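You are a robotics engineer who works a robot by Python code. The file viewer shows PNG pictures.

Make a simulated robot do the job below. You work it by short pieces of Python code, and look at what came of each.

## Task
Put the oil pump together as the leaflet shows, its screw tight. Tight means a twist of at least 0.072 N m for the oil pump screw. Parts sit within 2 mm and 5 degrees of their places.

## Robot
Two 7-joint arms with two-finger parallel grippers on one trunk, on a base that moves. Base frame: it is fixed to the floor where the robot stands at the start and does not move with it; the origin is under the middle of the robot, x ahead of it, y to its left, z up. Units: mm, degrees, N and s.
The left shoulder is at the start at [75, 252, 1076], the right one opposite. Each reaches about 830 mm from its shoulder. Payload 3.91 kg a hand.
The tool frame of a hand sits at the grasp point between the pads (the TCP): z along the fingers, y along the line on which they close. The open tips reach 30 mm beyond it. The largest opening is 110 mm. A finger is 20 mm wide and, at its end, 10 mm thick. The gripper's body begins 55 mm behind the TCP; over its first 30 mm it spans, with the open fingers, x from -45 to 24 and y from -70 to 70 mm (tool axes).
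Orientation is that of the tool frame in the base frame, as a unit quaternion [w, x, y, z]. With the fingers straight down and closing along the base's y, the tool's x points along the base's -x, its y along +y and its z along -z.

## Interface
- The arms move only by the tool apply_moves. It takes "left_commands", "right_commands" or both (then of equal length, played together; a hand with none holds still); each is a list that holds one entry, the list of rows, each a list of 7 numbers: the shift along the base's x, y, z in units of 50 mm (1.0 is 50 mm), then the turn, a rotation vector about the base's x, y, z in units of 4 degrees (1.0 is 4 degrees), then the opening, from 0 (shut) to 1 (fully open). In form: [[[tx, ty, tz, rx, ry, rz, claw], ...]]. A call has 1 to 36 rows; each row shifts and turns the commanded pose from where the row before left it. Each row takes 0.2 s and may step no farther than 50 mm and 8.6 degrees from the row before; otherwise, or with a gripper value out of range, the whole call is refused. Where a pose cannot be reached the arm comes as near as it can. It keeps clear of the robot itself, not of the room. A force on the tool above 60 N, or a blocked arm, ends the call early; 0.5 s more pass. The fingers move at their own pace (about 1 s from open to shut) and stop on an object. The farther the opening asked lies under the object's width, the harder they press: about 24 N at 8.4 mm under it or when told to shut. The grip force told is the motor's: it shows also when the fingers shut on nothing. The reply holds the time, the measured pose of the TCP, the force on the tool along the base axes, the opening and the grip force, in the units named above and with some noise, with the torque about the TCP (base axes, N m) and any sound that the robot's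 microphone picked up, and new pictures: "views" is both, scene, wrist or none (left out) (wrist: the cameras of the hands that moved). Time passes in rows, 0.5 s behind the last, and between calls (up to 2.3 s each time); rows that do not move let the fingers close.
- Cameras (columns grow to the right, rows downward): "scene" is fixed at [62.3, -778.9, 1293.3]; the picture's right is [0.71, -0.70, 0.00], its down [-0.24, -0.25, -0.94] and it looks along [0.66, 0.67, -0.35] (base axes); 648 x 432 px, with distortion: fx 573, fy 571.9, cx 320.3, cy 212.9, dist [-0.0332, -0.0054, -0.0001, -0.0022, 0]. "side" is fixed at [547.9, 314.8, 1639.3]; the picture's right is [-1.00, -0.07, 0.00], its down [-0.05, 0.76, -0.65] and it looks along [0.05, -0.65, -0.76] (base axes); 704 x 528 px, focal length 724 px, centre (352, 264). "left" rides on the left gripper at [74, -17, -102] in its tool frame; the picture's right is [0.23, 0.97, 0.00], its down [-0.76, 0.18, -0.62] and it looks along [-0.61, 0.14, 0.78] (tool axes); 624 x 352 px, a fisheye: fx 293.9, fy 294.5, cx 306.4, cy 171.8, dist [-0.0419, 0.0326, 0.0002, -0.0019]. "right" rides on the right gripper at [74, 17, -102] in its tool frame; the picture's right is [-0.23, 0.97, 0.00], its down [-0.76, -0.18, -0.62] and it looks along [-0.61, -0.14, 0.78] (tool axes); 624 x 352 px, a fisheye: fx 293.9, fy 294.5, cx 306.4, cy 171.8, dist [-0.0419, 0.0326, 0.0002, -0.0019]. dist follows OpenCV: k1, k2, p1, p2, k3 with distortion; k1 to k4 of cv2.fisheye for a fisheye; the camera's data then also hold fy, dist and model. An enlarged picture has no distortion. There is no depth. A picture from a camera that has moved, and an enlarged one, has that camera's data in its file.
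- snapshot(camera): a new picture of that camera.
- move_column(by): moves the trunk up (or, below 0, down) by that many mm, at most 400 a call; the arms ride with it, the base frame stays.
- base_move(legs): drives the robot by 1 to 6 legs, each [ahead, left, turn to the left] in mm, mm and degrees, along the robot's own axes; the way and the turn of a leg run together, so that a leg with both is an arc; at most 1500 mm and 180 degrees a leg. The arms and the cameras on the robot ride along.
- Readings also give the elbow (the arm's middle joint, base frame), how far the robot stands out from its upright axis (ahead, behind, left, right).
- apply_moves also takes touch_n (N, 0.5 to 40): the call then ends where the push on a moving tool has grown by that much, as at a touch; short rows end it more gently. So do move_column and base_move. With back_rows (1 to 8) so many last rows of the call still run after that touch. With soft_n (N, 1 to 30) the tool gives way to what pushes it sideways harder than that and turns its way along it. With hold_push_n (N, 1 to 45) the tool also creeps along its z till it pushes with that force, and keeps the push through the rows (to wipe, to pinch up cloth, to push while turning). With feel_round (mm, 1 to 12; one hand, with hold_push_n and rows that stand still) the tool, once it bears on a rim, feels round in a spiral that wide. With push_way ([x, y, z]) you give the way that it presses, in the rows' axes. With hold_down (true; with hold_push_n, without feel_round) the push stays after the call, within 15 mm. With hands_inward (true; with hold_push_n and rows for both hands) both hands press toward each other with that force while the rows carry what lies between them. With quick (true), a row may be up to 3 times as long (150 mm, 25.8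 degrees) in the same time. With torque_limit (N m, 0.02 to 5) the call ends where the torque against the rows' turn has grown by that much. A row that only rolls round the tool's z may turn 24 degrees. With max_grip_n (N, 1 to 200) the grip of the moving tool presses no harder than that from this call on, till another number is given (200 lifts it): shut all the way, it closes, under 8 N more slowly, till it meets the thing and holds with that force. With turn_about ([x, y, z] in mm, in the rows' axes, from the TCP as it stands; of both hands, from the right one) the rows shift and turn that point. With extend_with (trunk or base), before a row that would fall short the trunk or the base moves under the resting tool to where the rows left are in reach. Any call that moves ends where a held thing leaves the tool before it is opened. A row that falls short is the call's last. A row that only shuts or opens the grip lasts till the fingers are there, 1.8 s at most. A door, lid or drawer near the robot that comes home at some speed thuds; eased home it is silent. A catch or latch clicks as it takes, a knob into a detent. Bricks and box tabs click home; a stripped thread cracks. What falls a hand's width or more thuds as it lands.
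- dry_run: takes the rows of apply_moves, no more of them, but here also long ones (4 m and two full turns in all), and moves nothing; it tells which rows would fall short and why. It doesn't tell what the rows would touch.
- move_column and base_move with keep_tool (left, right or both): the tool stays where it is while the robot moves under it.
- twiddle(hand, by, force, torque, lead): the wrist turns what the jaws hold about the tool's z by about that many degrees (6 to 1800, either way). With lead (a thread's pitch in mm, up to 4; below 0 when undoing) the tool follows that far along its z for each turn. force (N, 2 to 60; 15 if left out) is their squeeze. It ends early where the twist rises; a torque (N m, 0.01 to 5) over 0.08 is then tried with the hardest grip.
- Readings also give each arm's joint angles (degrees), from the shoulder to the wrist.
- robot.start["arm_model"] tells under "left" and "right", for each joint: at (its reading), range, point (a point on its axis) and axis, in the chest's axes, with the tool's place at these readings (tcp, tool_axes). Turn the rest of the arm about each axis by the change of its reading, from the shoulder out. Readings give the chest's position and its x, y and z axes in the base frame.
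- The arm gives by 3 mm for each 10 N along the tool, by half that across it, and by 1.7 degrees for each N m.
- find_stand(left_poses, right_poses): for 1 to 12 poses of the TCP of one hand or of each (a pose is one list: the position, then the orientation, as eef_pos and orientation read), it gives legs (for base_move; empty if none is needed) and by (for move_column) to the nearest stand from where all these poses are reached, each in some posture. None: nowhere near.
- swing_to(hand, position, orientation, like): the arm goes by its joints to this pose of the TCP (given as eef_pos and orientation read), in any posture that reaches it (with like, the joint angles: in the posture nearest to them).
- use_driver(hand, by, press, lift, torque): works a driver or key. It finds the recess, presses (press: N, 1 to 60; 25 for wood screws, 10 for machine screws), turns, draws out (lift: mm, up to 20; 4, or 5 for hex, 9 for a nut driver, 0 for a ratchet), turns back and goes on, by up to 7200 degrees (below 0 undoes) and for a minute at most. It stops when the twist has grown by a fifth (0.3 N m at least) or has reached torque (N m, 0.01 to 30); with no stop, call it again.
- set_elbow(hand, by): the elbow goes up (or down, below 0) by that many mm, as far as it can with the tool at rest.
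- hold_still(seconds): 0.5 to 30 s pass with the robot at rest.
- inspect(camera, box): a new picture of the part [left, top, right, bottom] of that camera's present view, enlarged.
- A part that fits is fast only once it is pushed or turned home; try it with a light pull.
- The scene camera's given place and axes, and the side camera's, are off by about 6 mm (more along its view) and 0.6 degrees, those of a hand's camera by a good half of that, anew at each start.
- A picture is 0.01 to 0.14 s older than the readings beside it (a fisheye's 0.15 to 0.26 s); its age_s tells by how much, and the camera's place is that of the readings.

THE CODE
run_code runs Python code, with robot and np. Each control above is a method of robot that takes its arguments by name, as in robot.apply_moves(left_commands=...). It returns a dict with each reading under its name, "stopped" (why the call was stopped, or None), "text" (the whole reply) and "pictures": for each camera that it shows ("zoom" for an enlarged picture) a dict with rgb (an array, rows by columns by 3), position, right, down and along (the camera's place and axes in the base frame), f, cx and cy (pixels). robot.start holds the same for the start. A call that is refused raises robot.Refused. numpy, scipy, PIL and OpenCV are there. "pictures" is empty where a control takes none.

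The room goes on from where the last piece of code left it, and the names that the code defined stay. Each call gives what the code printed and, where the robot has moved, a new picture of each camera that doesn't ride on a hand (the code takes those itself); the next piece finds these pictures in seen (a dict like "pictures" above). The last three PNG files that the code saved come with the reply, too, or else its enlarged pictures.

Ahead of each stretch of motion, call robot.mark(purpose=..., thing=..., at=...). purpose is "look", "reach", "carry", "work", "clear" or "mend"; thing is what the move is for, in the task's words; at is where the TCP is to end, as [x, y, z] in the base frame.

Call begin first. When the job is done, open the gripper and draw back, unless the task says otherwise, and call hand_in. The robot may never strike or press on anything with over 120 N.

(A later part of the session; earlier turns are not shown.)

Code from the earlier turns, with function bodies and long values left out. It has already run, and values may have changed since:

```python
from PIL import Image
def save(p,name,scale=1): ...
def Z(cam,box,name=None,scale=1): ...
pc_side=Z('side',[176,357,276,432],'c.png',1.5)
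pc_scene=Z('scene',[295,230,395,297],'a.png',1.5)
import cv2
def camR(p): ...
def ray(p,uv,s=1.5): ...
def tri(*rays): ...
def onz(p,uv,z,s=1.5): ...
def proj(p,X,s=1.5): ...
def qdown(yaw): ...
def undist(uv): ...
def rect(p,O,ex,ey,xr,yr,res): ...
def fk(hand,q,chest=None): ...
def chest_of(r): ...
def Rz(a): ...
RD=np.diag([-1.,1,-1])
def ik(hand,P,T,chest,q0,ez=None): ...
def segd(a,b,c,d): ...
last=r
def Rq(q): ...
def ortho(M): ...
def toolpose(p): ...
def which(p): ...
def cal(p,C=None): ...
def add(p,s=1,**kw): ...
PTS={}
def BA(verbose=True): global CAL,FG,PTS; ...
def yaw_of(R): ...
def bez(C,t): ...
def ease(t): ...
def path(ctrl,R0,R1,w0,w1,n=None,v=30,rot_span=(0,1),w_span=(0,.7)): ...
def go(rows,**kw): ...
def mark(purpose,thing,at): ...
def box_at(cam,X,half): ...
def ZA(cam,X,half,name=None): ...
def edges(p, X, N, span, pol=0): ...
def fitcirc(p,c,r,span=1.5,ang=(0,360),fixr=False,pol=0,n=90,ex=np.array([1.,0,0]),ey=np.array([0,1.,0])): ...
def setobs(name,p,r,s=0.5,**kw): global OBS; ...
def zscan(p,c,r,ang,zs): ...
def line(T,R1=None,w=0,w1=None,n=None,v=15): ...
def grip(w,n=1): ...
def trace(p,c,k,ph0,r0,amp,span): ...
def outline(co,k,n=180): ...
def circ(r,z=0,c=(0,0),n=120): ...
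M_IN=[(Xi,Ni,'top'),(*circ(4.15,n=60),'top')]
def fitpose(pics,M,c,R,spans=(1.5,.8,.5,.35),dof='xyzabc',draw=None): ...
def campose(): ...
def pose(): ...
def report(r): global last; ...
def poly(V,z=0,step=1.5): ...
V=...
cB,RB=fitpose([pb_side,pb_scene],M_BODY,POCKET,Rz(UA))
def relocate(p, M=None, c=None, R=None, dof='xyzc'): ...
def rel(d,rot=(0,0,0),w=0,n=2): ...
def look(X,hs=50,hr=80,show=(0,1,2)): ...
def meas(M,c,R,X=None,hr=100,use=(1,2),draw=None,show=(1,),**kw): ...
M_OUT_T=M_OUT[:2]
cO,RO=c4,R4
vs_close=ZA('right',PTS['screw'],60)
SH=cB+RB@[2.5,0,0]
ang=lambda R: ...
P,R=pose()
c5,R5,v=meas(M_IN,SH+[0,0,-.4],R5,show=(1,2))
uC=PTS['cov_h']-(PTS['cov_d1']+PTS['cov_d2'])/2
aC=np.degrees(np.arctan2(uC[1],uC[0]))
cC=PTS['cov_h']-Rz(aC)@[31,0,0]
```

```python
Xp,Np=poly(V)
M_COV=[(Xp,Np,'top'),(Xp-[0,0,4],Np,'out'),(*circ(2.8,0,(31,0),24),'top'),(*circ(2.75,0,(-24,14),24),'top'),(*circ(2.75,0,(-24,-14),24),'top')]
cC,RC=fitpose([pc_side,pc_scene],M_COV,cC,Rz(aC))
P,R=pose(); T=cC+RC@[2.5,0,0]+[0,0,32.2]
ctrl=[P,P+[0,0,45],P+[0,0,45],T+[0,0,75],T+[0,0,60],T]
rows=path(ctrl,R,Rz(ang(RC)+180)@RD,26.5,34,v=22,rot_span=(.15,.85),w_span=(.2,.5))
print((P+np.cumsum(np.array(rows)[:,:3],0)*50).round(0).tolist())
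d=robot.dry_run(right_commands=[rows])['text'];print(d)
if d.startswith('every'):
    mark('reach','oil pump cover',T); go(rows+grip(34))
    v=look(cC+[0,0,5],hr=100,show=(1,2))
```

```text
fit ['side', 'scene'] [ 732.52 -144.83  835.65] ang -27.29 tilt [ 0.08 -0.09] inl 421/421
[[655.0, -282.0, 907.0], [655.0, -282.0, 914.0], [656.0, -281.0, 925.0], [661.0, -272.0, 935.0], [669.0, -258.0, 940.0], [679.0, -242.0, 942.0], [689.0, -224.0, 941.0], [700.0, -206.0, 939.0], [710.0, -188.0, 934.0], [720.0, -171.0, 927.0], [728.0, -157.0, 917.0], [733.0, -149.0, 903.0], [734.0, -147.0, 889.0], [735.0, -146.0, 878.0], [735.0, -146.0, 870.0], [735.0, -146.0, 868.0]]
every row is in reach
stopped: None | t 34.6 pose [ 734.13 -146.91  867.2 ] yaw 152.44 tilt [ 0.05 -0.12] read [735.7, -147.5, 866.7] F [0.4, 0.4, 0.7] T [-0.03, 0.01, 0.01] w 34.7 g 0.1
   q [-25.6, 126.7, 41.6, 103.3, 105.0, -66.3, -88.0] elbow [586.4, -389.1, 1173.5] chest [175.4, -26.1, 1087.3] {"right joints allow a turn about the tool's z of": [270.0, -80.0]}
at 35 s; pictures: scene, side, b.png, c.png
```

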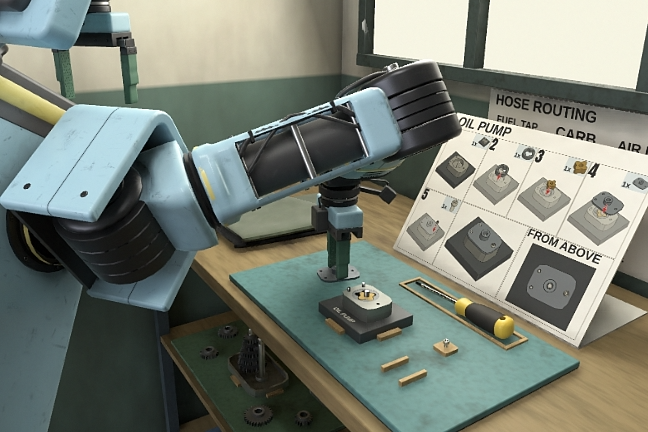

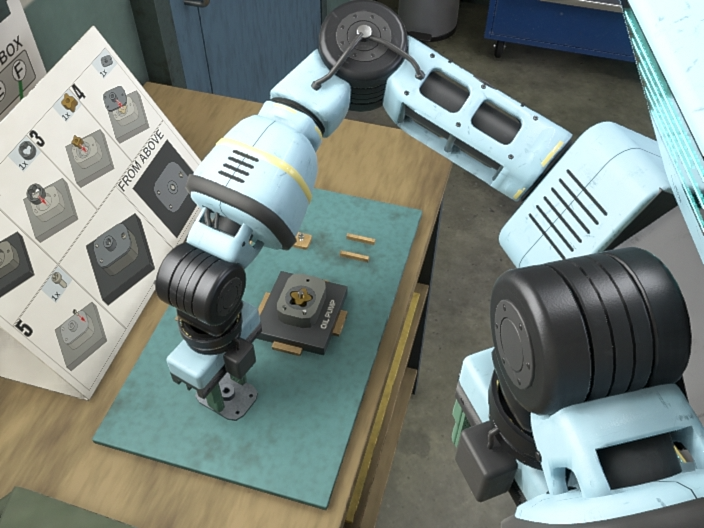

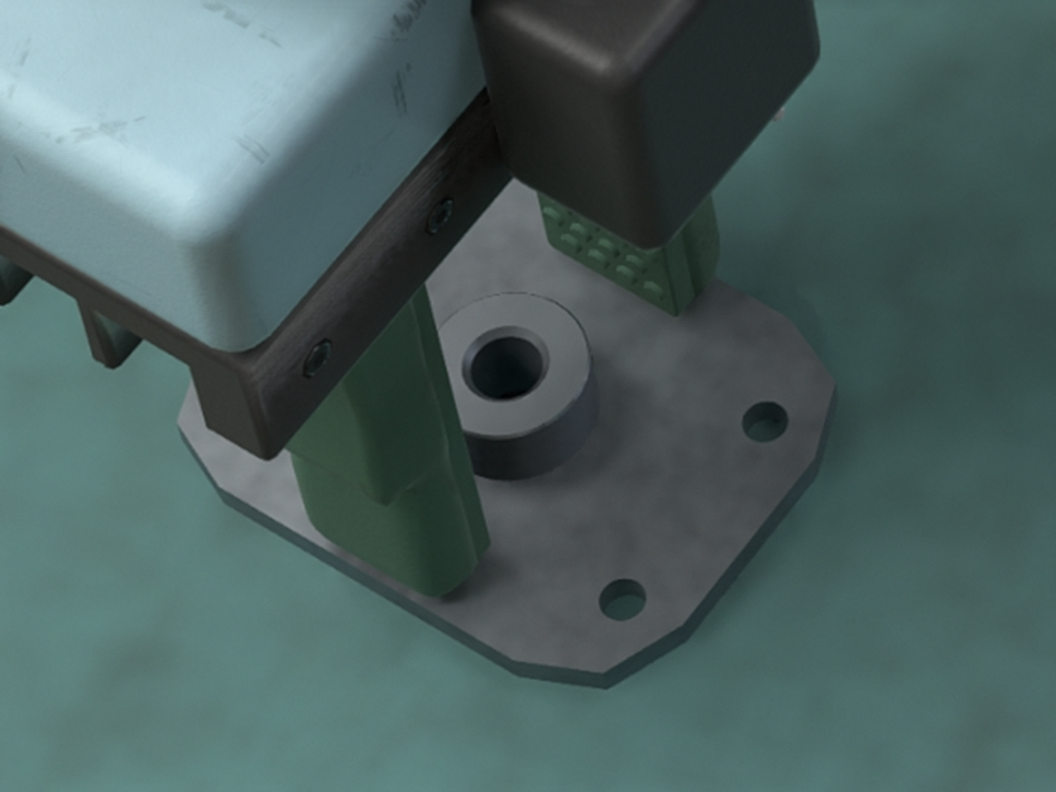

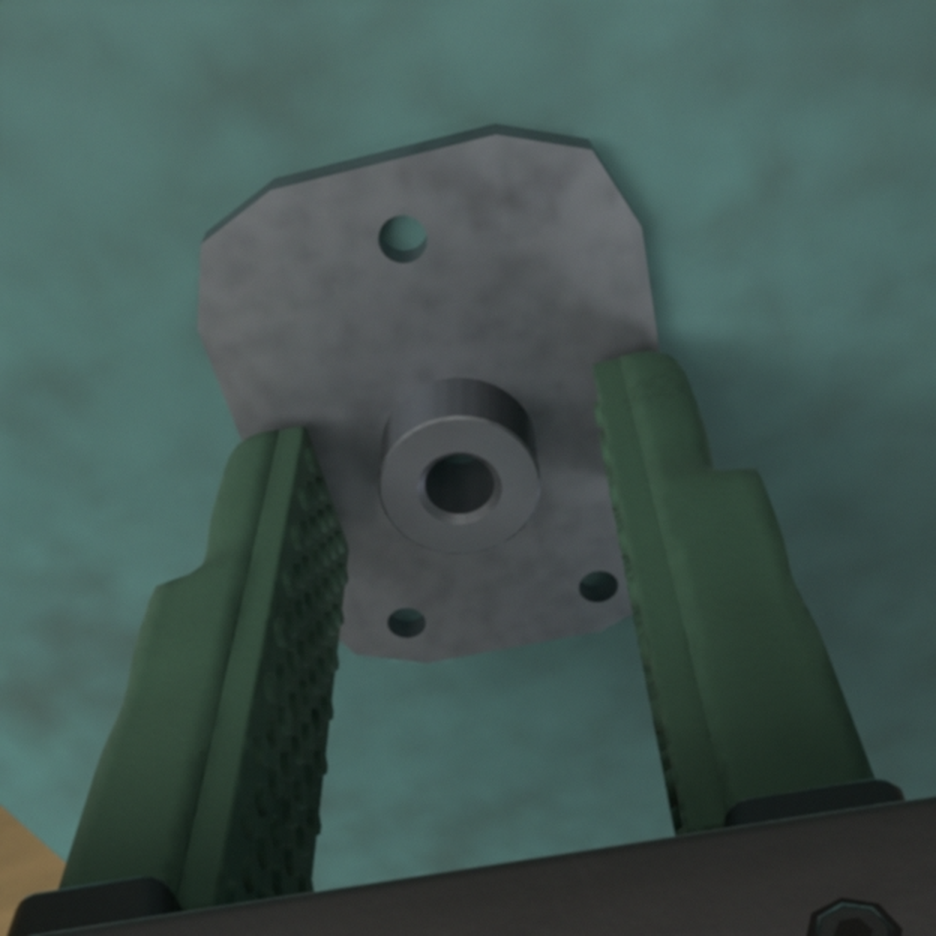

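```python
ps_scene=ZA('scene',PTS['screw']-[0,0,6],22)
go(rel([.5,.7,.2],n=1)+grip(0,3))
v=look(cC+[0,0,5],hr=100,show=())
cg,Rcg=fitpose(v[:2],M_COV,cC,RC)
Pg,Rg=pose(); print(Rg.T@(cg+Rcg@[2.5,0,0]-Pg))
assert 17<last['right_width']<22
dR=Rz(ang(RB)-ang(Rcg))
T=cB+[0,0,8.6+3+4]+dR@(Pg-cg)
ctrl=[Pg,Pg+[0,0,80],Pg+[0,0,110],T+[0,0,35],T+[0,0,35],T]
rows=path(ctrl,Rg,dR@Rg,0,0,v=20,rot_span=(.08,.92))
print((Pg+np.cumsum(np.array(rows)[:,:3],0)*50).round(0).tolist())
d=robot.dry_run(right_commands=[rows])['text'];print(d)
if d.startswith('every'):
    mark('carry','oil pump cover',T-[0,0,11.6]); go(rows+grip(0,1))
    v=list(look(cB+[0,0,8],hr=115,show=(0,1,2)))
    c6,R6=fitpose(v[:2],M_COV,cB+[0,0,15.6],RB); print('off',c6-4*R6[:,2]-cB)
```

```text
stopped: None | t 35.8 pose [ 734.8  -144.69  867.07] yaw 152.46 tilt [ 0.11 -0.12] read [736.2, -143.8, 866.7] F [-0.2, -1.7, -0.1] T [0.01, -0.03, -0.03] w 19.5 g 23.6
   q [-25.8, 126.9, 41.7, 103.1, 105.1, -66.2, -88.0] elbow [585.5, -387.5, 1173.0] chest [175.4, -26.1, 1087.3] {'right_mean force': [0.5, -0.78, 0.32], "right joints allow a turn about the tool's z of": [270.0, -80.0]}
fit ['scene', 'side'] [ 732.06 -144.21  835.71] ang -27.29 tilt [ 0.1  -0.11] inl 360/368
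[-0.24  0.81 31.37]
[[735.0, -145.0, 869.0], [735.0, -145.0, 874.0], [735.0, -145.0, 882.0], [735.0, -145.0, 892.0], [734.0, -146.0, 905.0], [732.0, -149.0, 918.0], [729.0, -156.0, 932.0], [722.0, -166.0, 943.0], [714.0, -180.0, 951.0], [706.0, -196.0, 955.0], [697.0, -211.0, 956.0], [688.0, -226.0, 956.0], [680.0, -241.0, 955.0], [672.0, -255.0, 952.0], [665.0, -266.0, 948.0], [660.0, -276.0, 942.0], [657.0, -281.0, 933.0], [656.0, -282.0, 926.0], [656.0, -282.0, 921.0], [656.0, -282.0, 919.0]]
every row is in reach
stopped: None | t 40.1 pose [ 658.37 -282.65  918.93] yaw 77.68 tilt [ 0.08 -0.2 ] read [659.7, -282.8, 919.5] F [-0.4, 0.1, -2.2] T [0.02, 0.01, -0.01] w 19.5 g 23.6
   q [7.9, 90.8, 29.5, 122.7, 93.7, -94.7, -18.6] elbow [476.0, -529.5, 1083.3] chest [176.5, -25.4, 1084.7] {"right joints allow a turn about the tool's z of": [190.0, -150.0]}
fit ['scene', 'side'] [ 655.96 -280.24  887.81] ang -102.09 tilt [ 0.14 -0.2 ] inl 69/87
off [-0.04 -0.94 11.84]
at 40 s; pictures: scene, side, a.png, b.png, c.png
```

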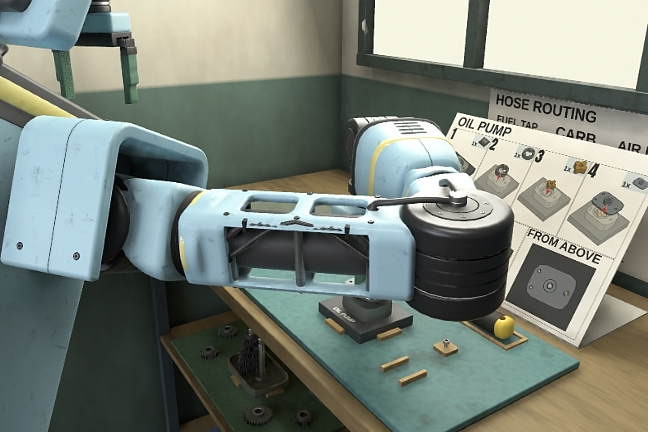

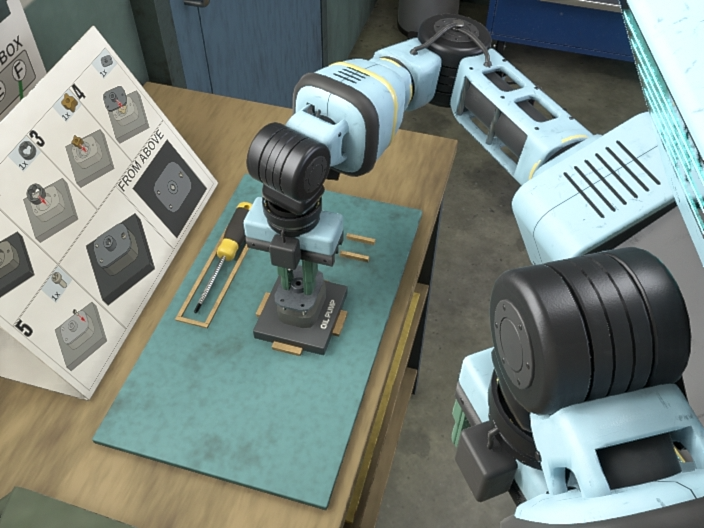

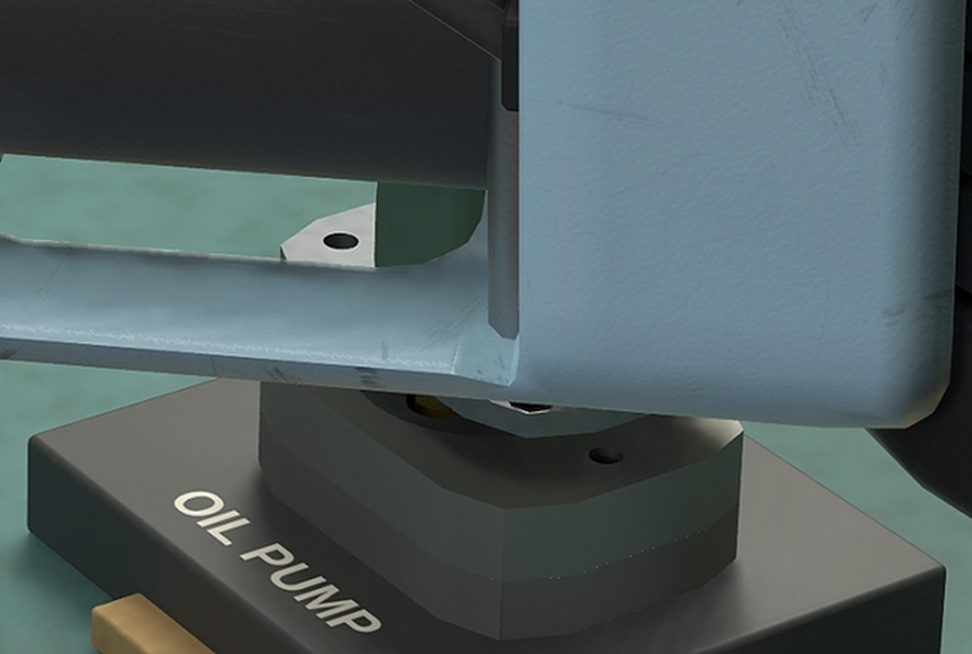

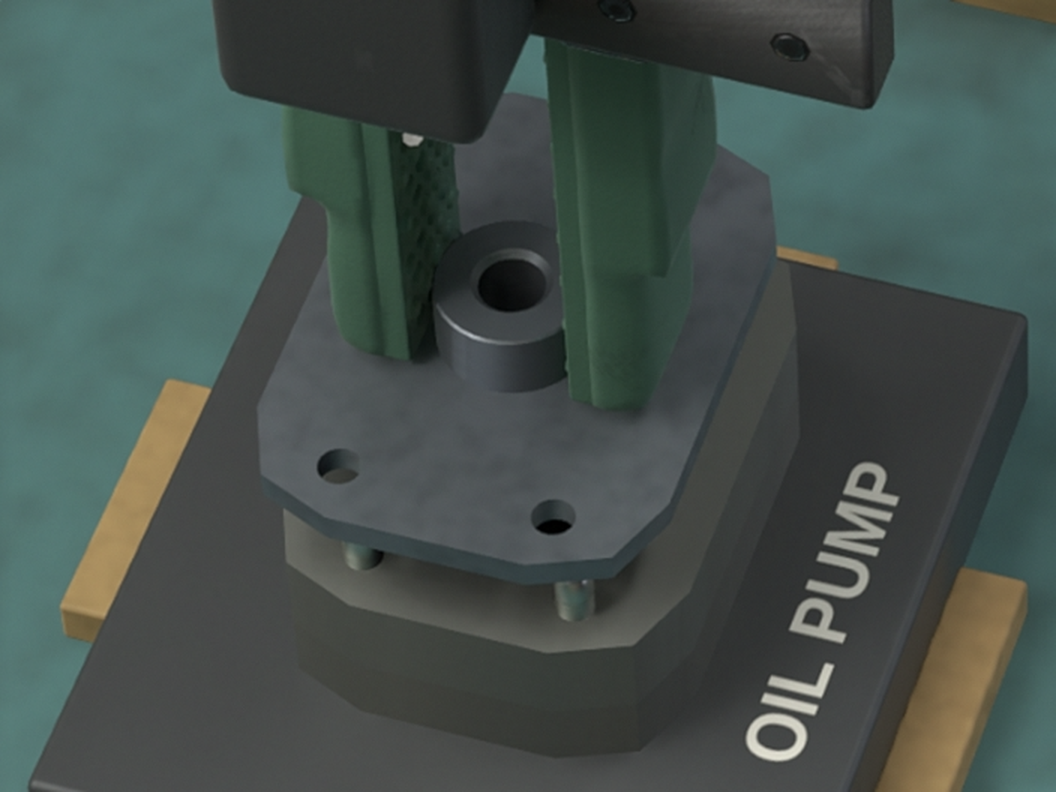

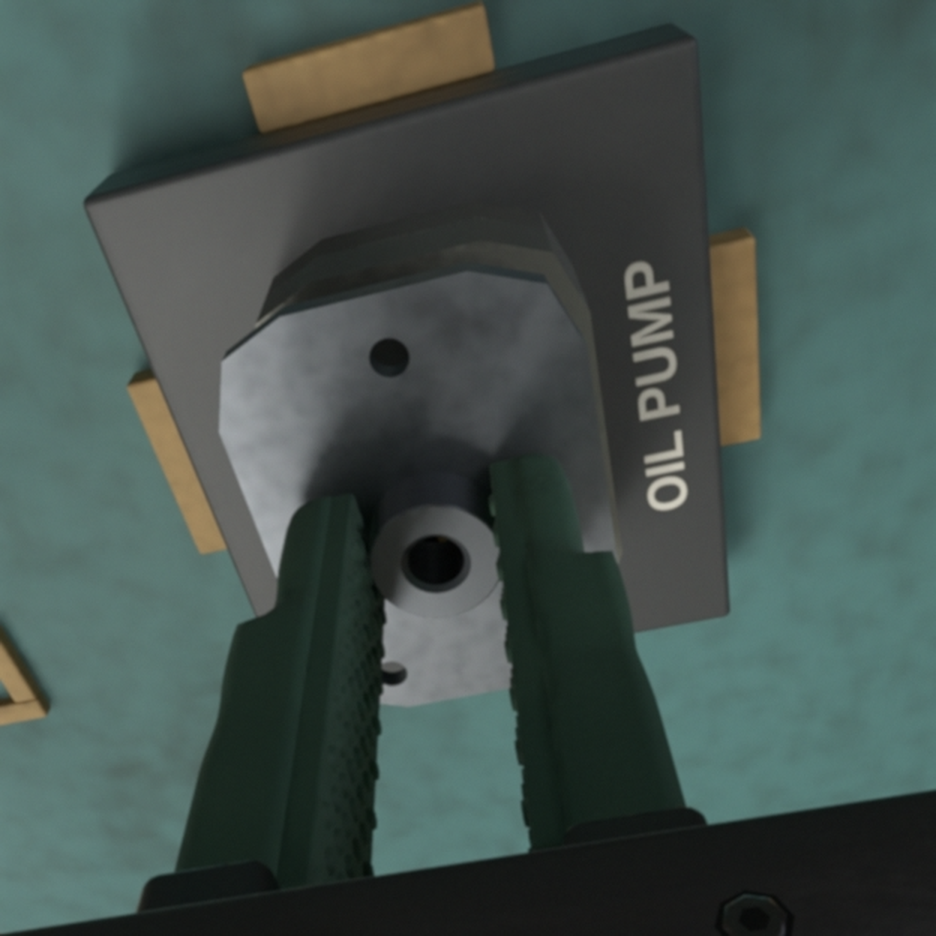

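```python
def predict(Pg,Rg,cg,Rog):
    P,R=pose(); D=R@Rg.T; return P+D@(cg-Pg),D@Rog
c6,R6=predict(Pg,Rg,cg,Rcg);print(c6)
c6,R6=fitpose(v[:2],M_COV,c6,R6,draw=['a.png','b.png']); print('off',c6-4*R6[:,2]-cB)
```

```text
[ 658.2  -279.91  887.57]
fit ['scene', 'side'] [ 658.27 -280.74  887.88] ang -102.00 tilt [-0.12 -0.04] inl 277/294
off [ 2.28 -1.46 11.91]
at 40 s; pictures: a.png, b.png
```

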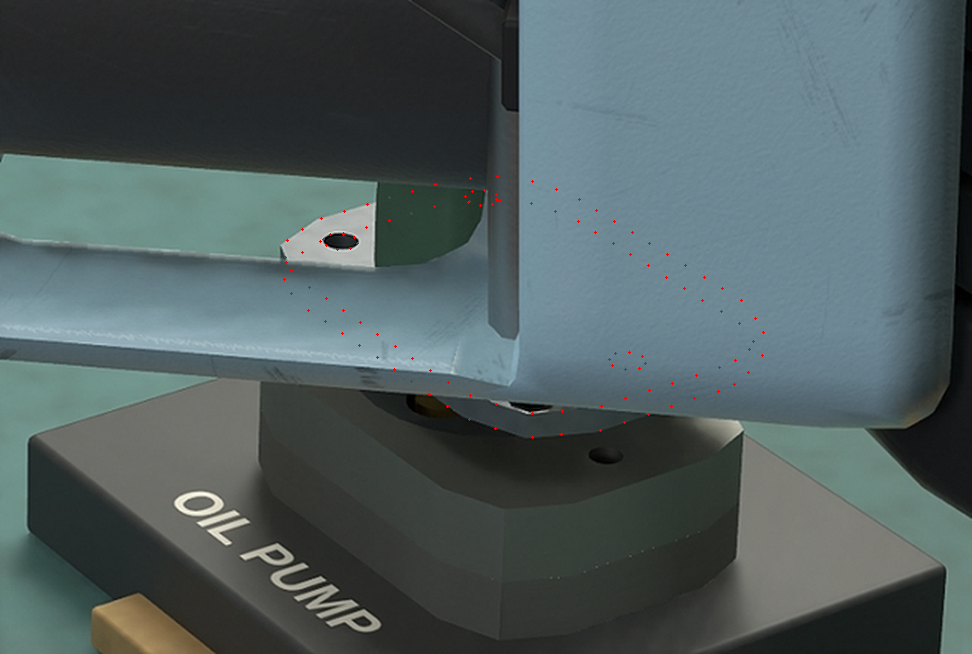

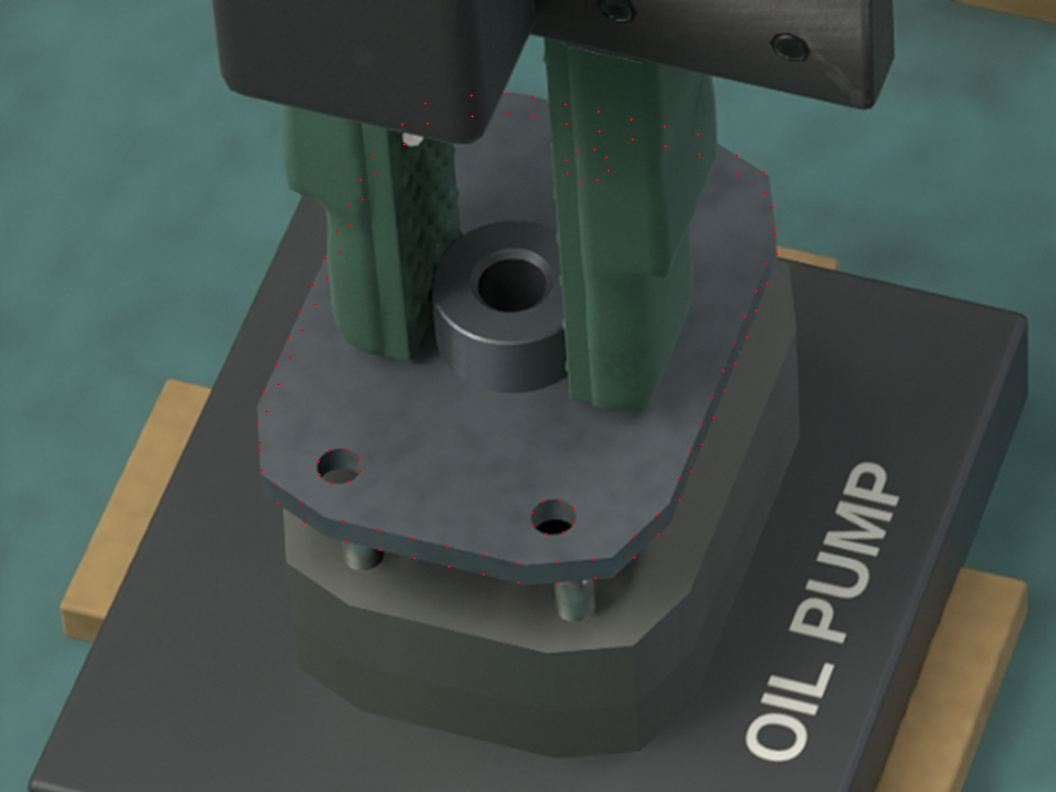

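```python
go(rel([-1.3,1.2,-2.2],rot=(0,0,-.1),n=2)+grip(0,1))
def meas_cov(show=(1,)):
    global c6,R6,v
    v=list(look(cB+[0,0,8],hr=115,show=show)); c6,R6=predict(Pg,Rg,cg,Rcg)
    c6,R6=fitpose(v[:2],M_COV,c6,R6); print('off',c6-4*R6[:,2]-cB)
meas_cov()
```

```text
stopped: None | t 40.9 pose [ 655.96 -281.21  916.79] yaw 77.75 tilt [ 0.04 -0.25] read [656.4, -281.1, 918.3] F [0.7, -0.4, -1.3] T [0.02, 0.03, -0.03] w 19.5 g 23.6
   q [7.6, 90.9, 29.3, 123.2, 93.5, -94.3, -18.2] elbow [476.0, -529.5, 1083.3] chest [176.4, -25.3, 1084.7] {"right joints allow a turn about the tool's z of": [190.0, -150.0]}
fit ['scene', 'side'] [ 656.31 -278.94  885.7 ] ang -101.97 tilt [-0.14  0.02] inl 280/300
off [0.32 0.35 9.72]
at 41 s; pictures: scene, side, b.png
```

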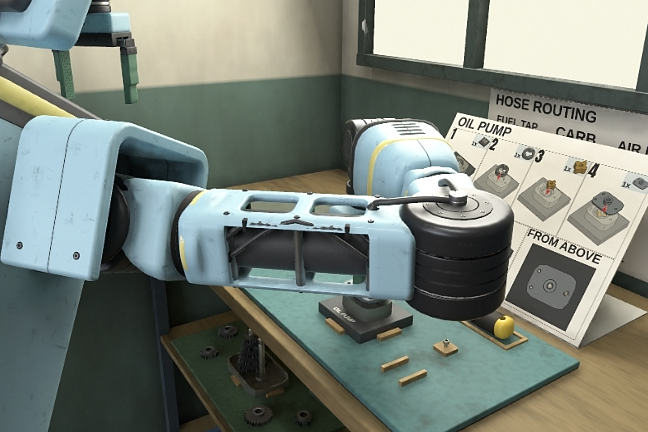

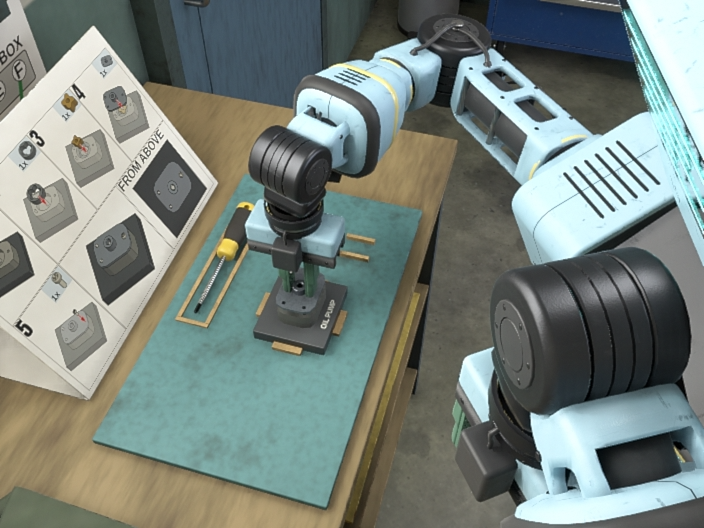

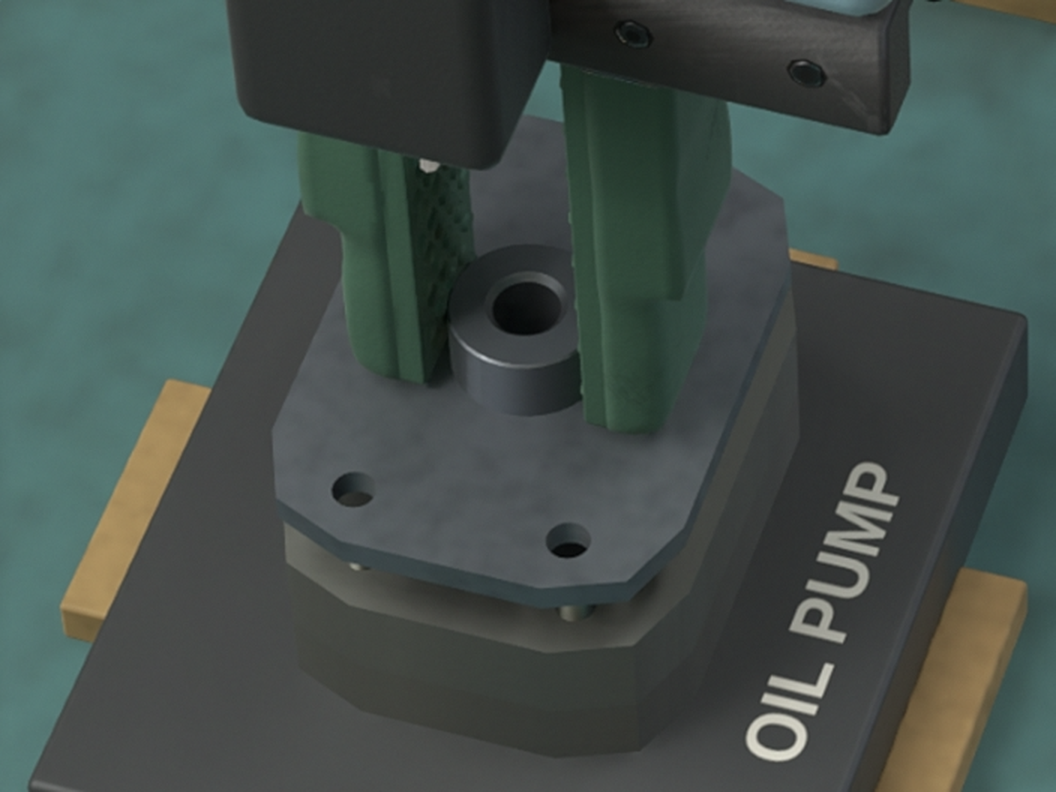

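```python
go(rel([-.25,-.3,-.8],n=1)+rel([0,0,-10.6],n=9)+grip(0,2),touch_n=10)
meas_cov(show=(0,1))
```

```text
stopped: None | t 43.5 pose [ 655.8  -281.68  906.57] yaw 77.81 tilt [-0.09 -0.14] read [657.2, -282.1, 907.1] F [-0.2, 0.4, 1.8] T [0.04, 0.11, 0.04] w 19.5 g 24.1
   q [6.9, 90.4, 28.4, 123.3, 92.5, -93.2, -18.4] elbow [477.1, -531.0, 1080.1] chest [176.2, -25.3, 1084.7] {'right_mean force': [0.07, -0.42, 2.65], "right joints allow a turn about the tool's z of": [190.0, -150.0]}
fit ['scene', 'side'] [ 656.23 -279.62  876.01] ang -101.94 tilt [-0.02 -0.06] inl 225/272
off [ 0.24 -0.33  0.03]
at 44 s; pictures: scene, side, a.png, b.png
```

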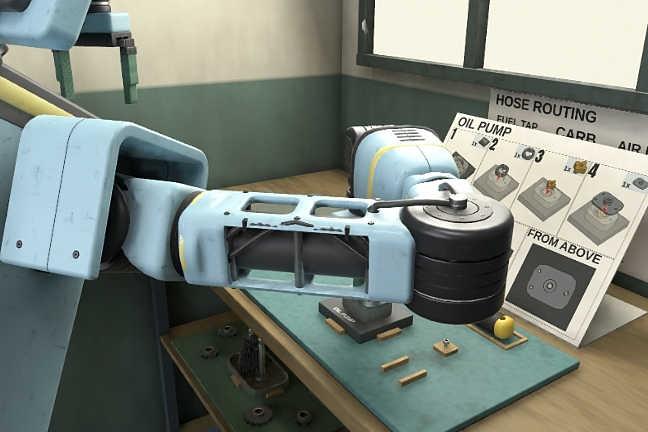

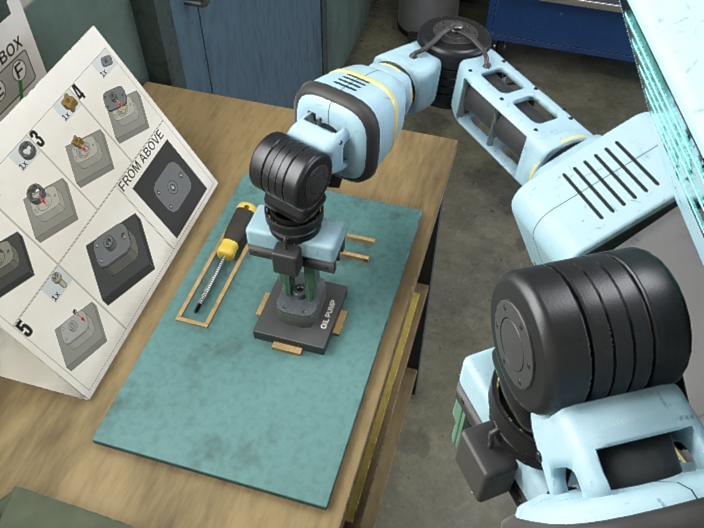

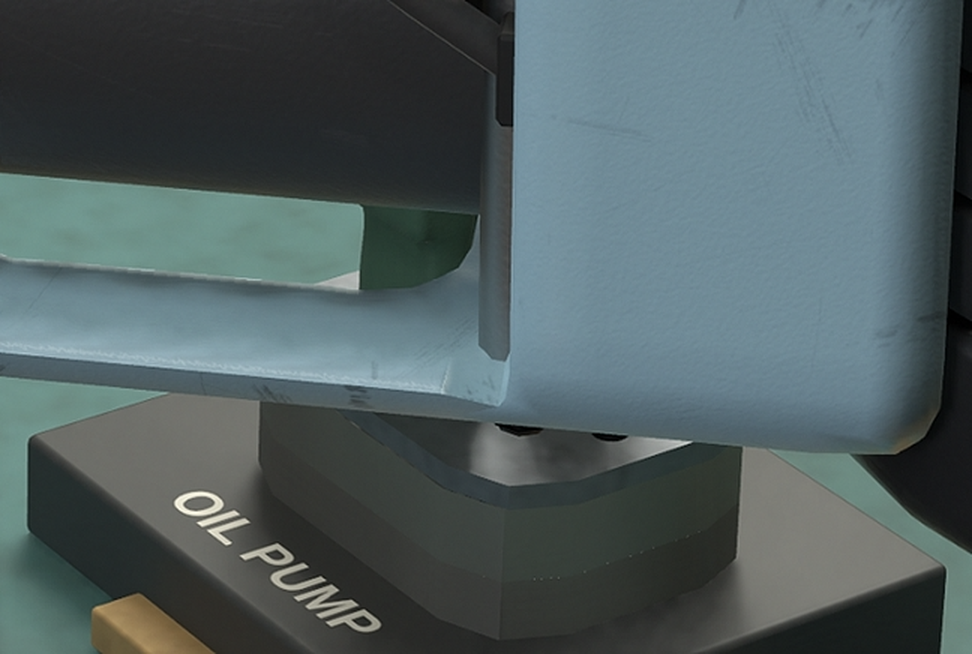

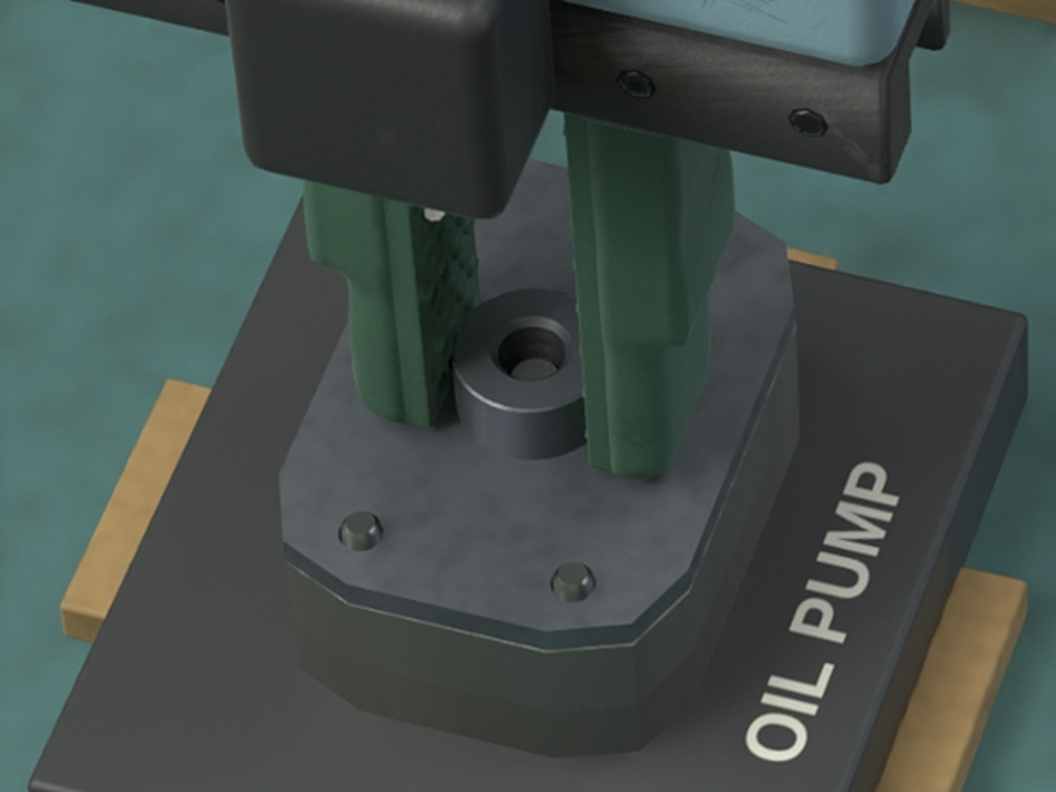

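```python
def vrect(p,c,xr=(-16,16),zr=(-18,8),res=.03):
    q=cal(p); d=np.array(c)-q['position']; d[2]=0; d/=np.linalg.norm(d); ex_=np.array([d[1],-d[0],0])
    im=rect(q,np.array(c,float),ex_,np.array([0,0,1.]),xr,zr,res).copy()
    for z in range(zr[0],zr[1]+1):
        y=int((zr[1]-z)/res); cv2.line(im,(0,y),(20 if z%5 else 45,y),(255,0,0),1)
        if z%5==0: cv2.putText(im,str(z),(48,y+4),0,.5,(255,0,0))
    for x in range(xr[0],xr[1]+1):
        X=int((x-xr[0])/res); cv2.line(im,(X,0),(X,20 if x%5 else 45),(255,0,0),1)
    return im
Image.fromarray(vrect(ps_scene,PTS['screw'])).save('a.png')
ps_side=ZA('side',PTS['screw']-[0,0,6],22)
Image.fromarray(vrect(ps_side,PTS['screw'],zr=(-20,10))).save('b.png')
save(vs_close,'c.png',1.5)
```

```text
at 44 s; pictures: a.png, b.png, c.png
```

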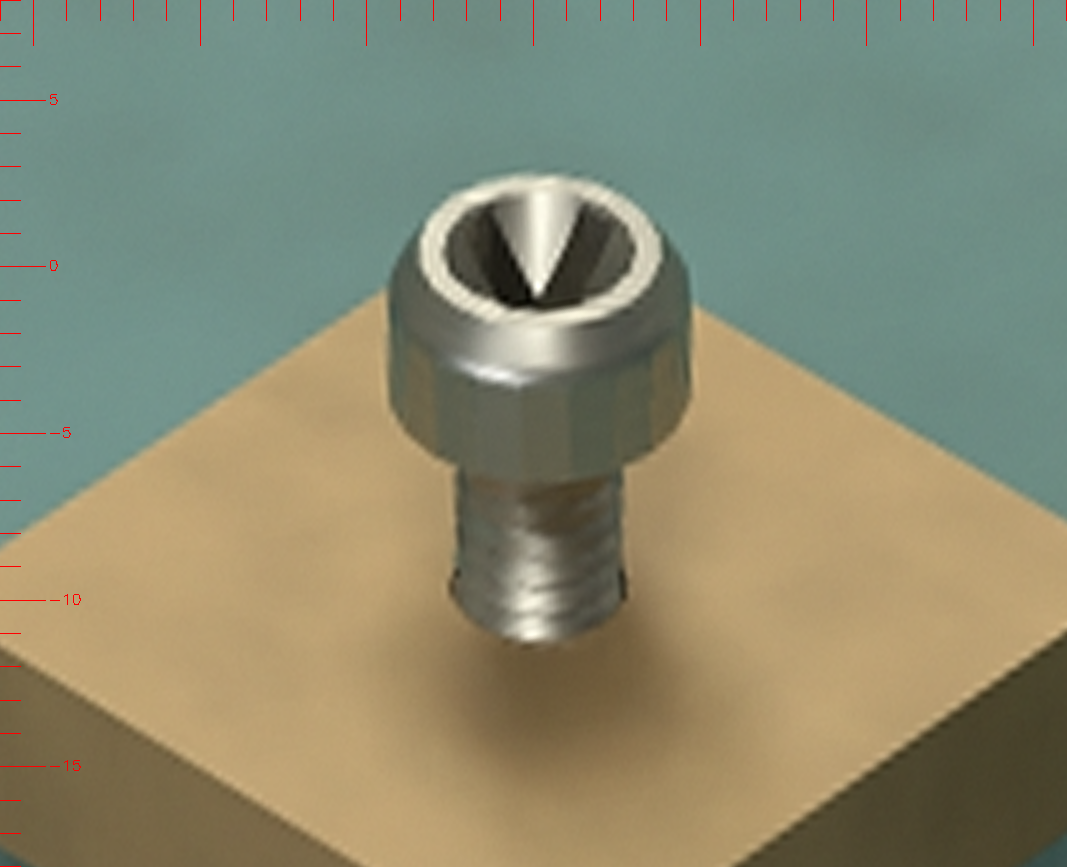

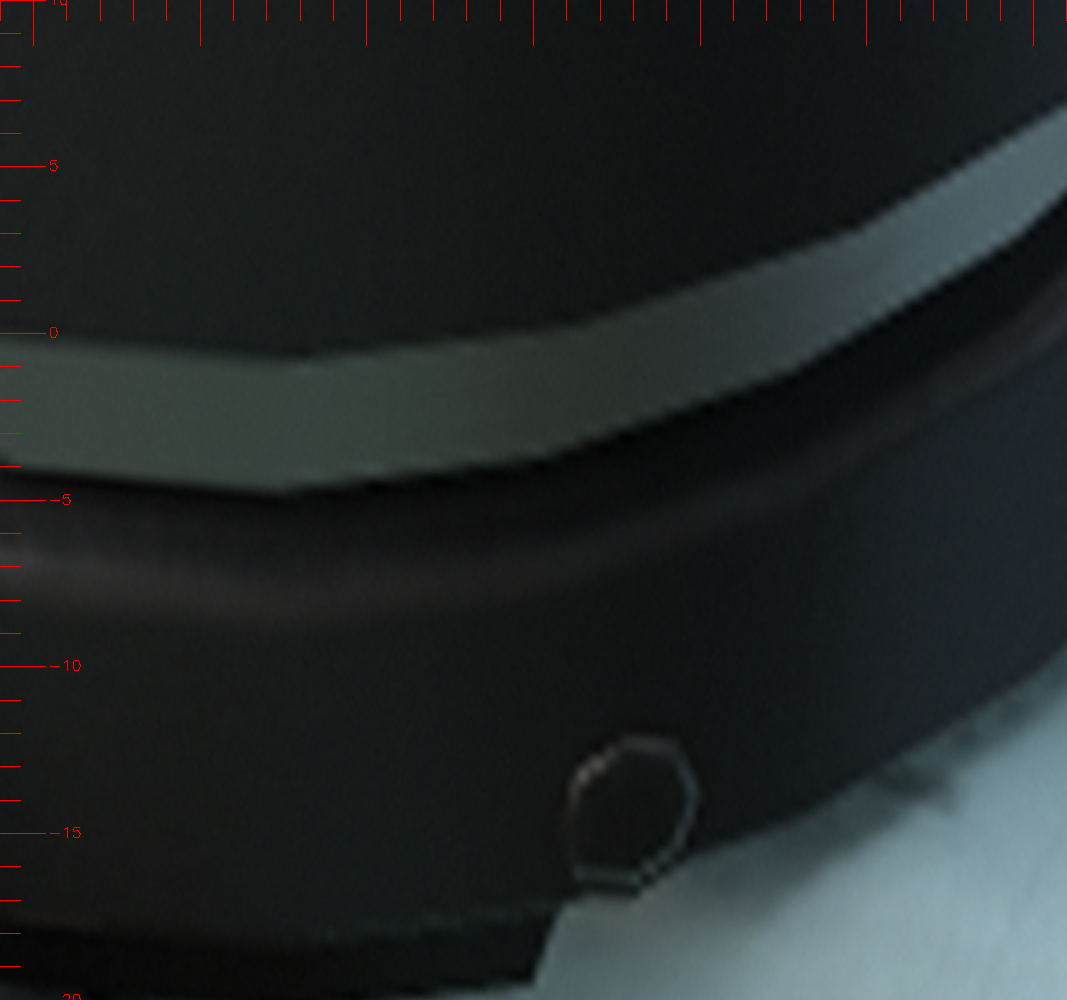

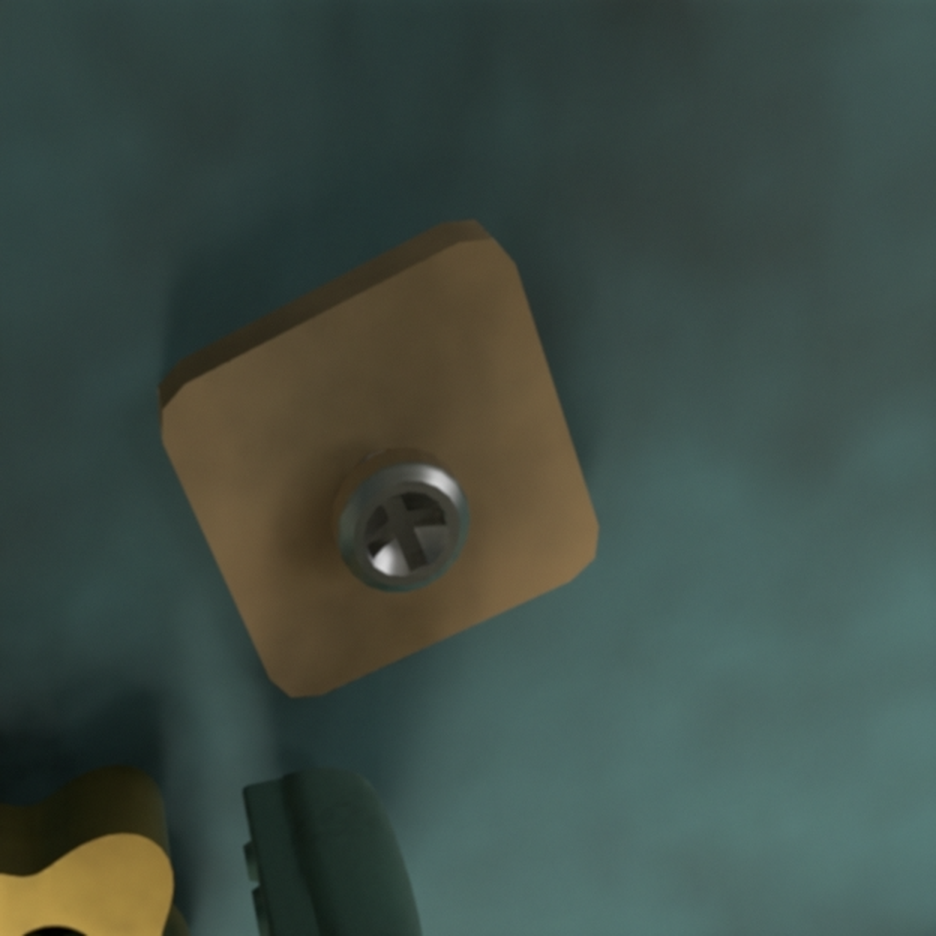

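```python
P,R=pose(); mark('clear','oil pump cover',P+[0,0,.5])
go(rel([-.25,.35,.5],rot=(0,0,-.15),n=1)+grip(0,1)+grip(27,2))
cS=np.array([672.3,-416.1,847.65])
P,R=pose(); T=np.r_[cS[:2],873.0]
ctrl=[P,P+[0,0,45],P+[0,0,45],T+[0,0,75],T+[0,0,60],T]
rows=path(ctrl,R,Rz(100)@RD,27,20,v=22,rot_span=(.15,.85),w_span=(.25,.6))
print((P+np.cumsum(np.array(rows)[:,:3],0)*50).round(0).tolist())
d=robot.dry_run(right_commands=[rows])['text'];print(d)
if d.startswith('every'):
    mark('reach','oil pump screw',T); go(rows+grip(20))
    v=look(cS-[0,0,4],hr=60,show=(1,2))
    pcov=ZA('side',cB,50,'a.png')
    cV,RV=fitpose([pcov],M_COV,cB+[0,0,4.03],RB,dof='xyc',spans=(.8,.5,.35)); print(cV-cB)
```

```text
stopped: None | t 44.6 pose [ 655.3  -281.66  906.23] yaw 77.24 tilt [ 0.   -0.13] read [655.4, -282.0, 905.8] F [-0.2, -1.2, -0.3] T [0.0, 0.02, 0.0] w 26.3 g 0.1
   q [6.9, 90.4, 28.3, 123.3, 92.3, -93.1, -17.9] elbow [476.8, -532.4, 1082.0] chest [176.4, -25.3, 1084.7] {'right_mean force': [0.07, -0.2, 1.2], "right joints allow a turn about the tool's z of": [190.0, -150.0]}
[[655.0, -282.0, 909.0], [655.0, -282.0, 916.0], [656.0, -284.0, 928.0], [657.0, -293.0, 939.0], [659.0, -309.0, 944.0], [661.0, -328.0, 945.0], [664.0, -348.0, 944.0], [666.0, -368.0, 940.0], [669.0, -388.0, 934.0], [671.0, -403.0, 923.0], [672.0, -413.0, 909.0], [672.0, -415.0, 894.0], [672.0, -416.0, 883.0], [672.0, -416.0, 876.0], [672.0, -416.0, 873.0]]
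every row is in reach
stopped: None | t 48.0 pose [ 672.58 -416.23  871.9 ] yaw 100.32 tilt [-0.06  0.19] read [673.6, -415.9, 873.2] F [0.0, 0.6, 0.5] T [0.01, 0.01, 0.01] w 20.2 g 0.0
   q [-11.3, 71.3, 52.5, 111.6, 80.2, -102.4, -67.9] elbow [406.2, -555.9, 1000.3] chest [176.4, -25.3, 1084.6] {"right joints allow a turn about the tool's z of": [240.0, -100.0]}
fit ['side'] [ 656.24 -279.58  876.  ] ang -102.18 tilt [-0.04 -0.05] inl 204/240
[ 0.25 -0.29  4.03]
at 48 s; pictures: scene, side, b.png, c.png, a.png
```

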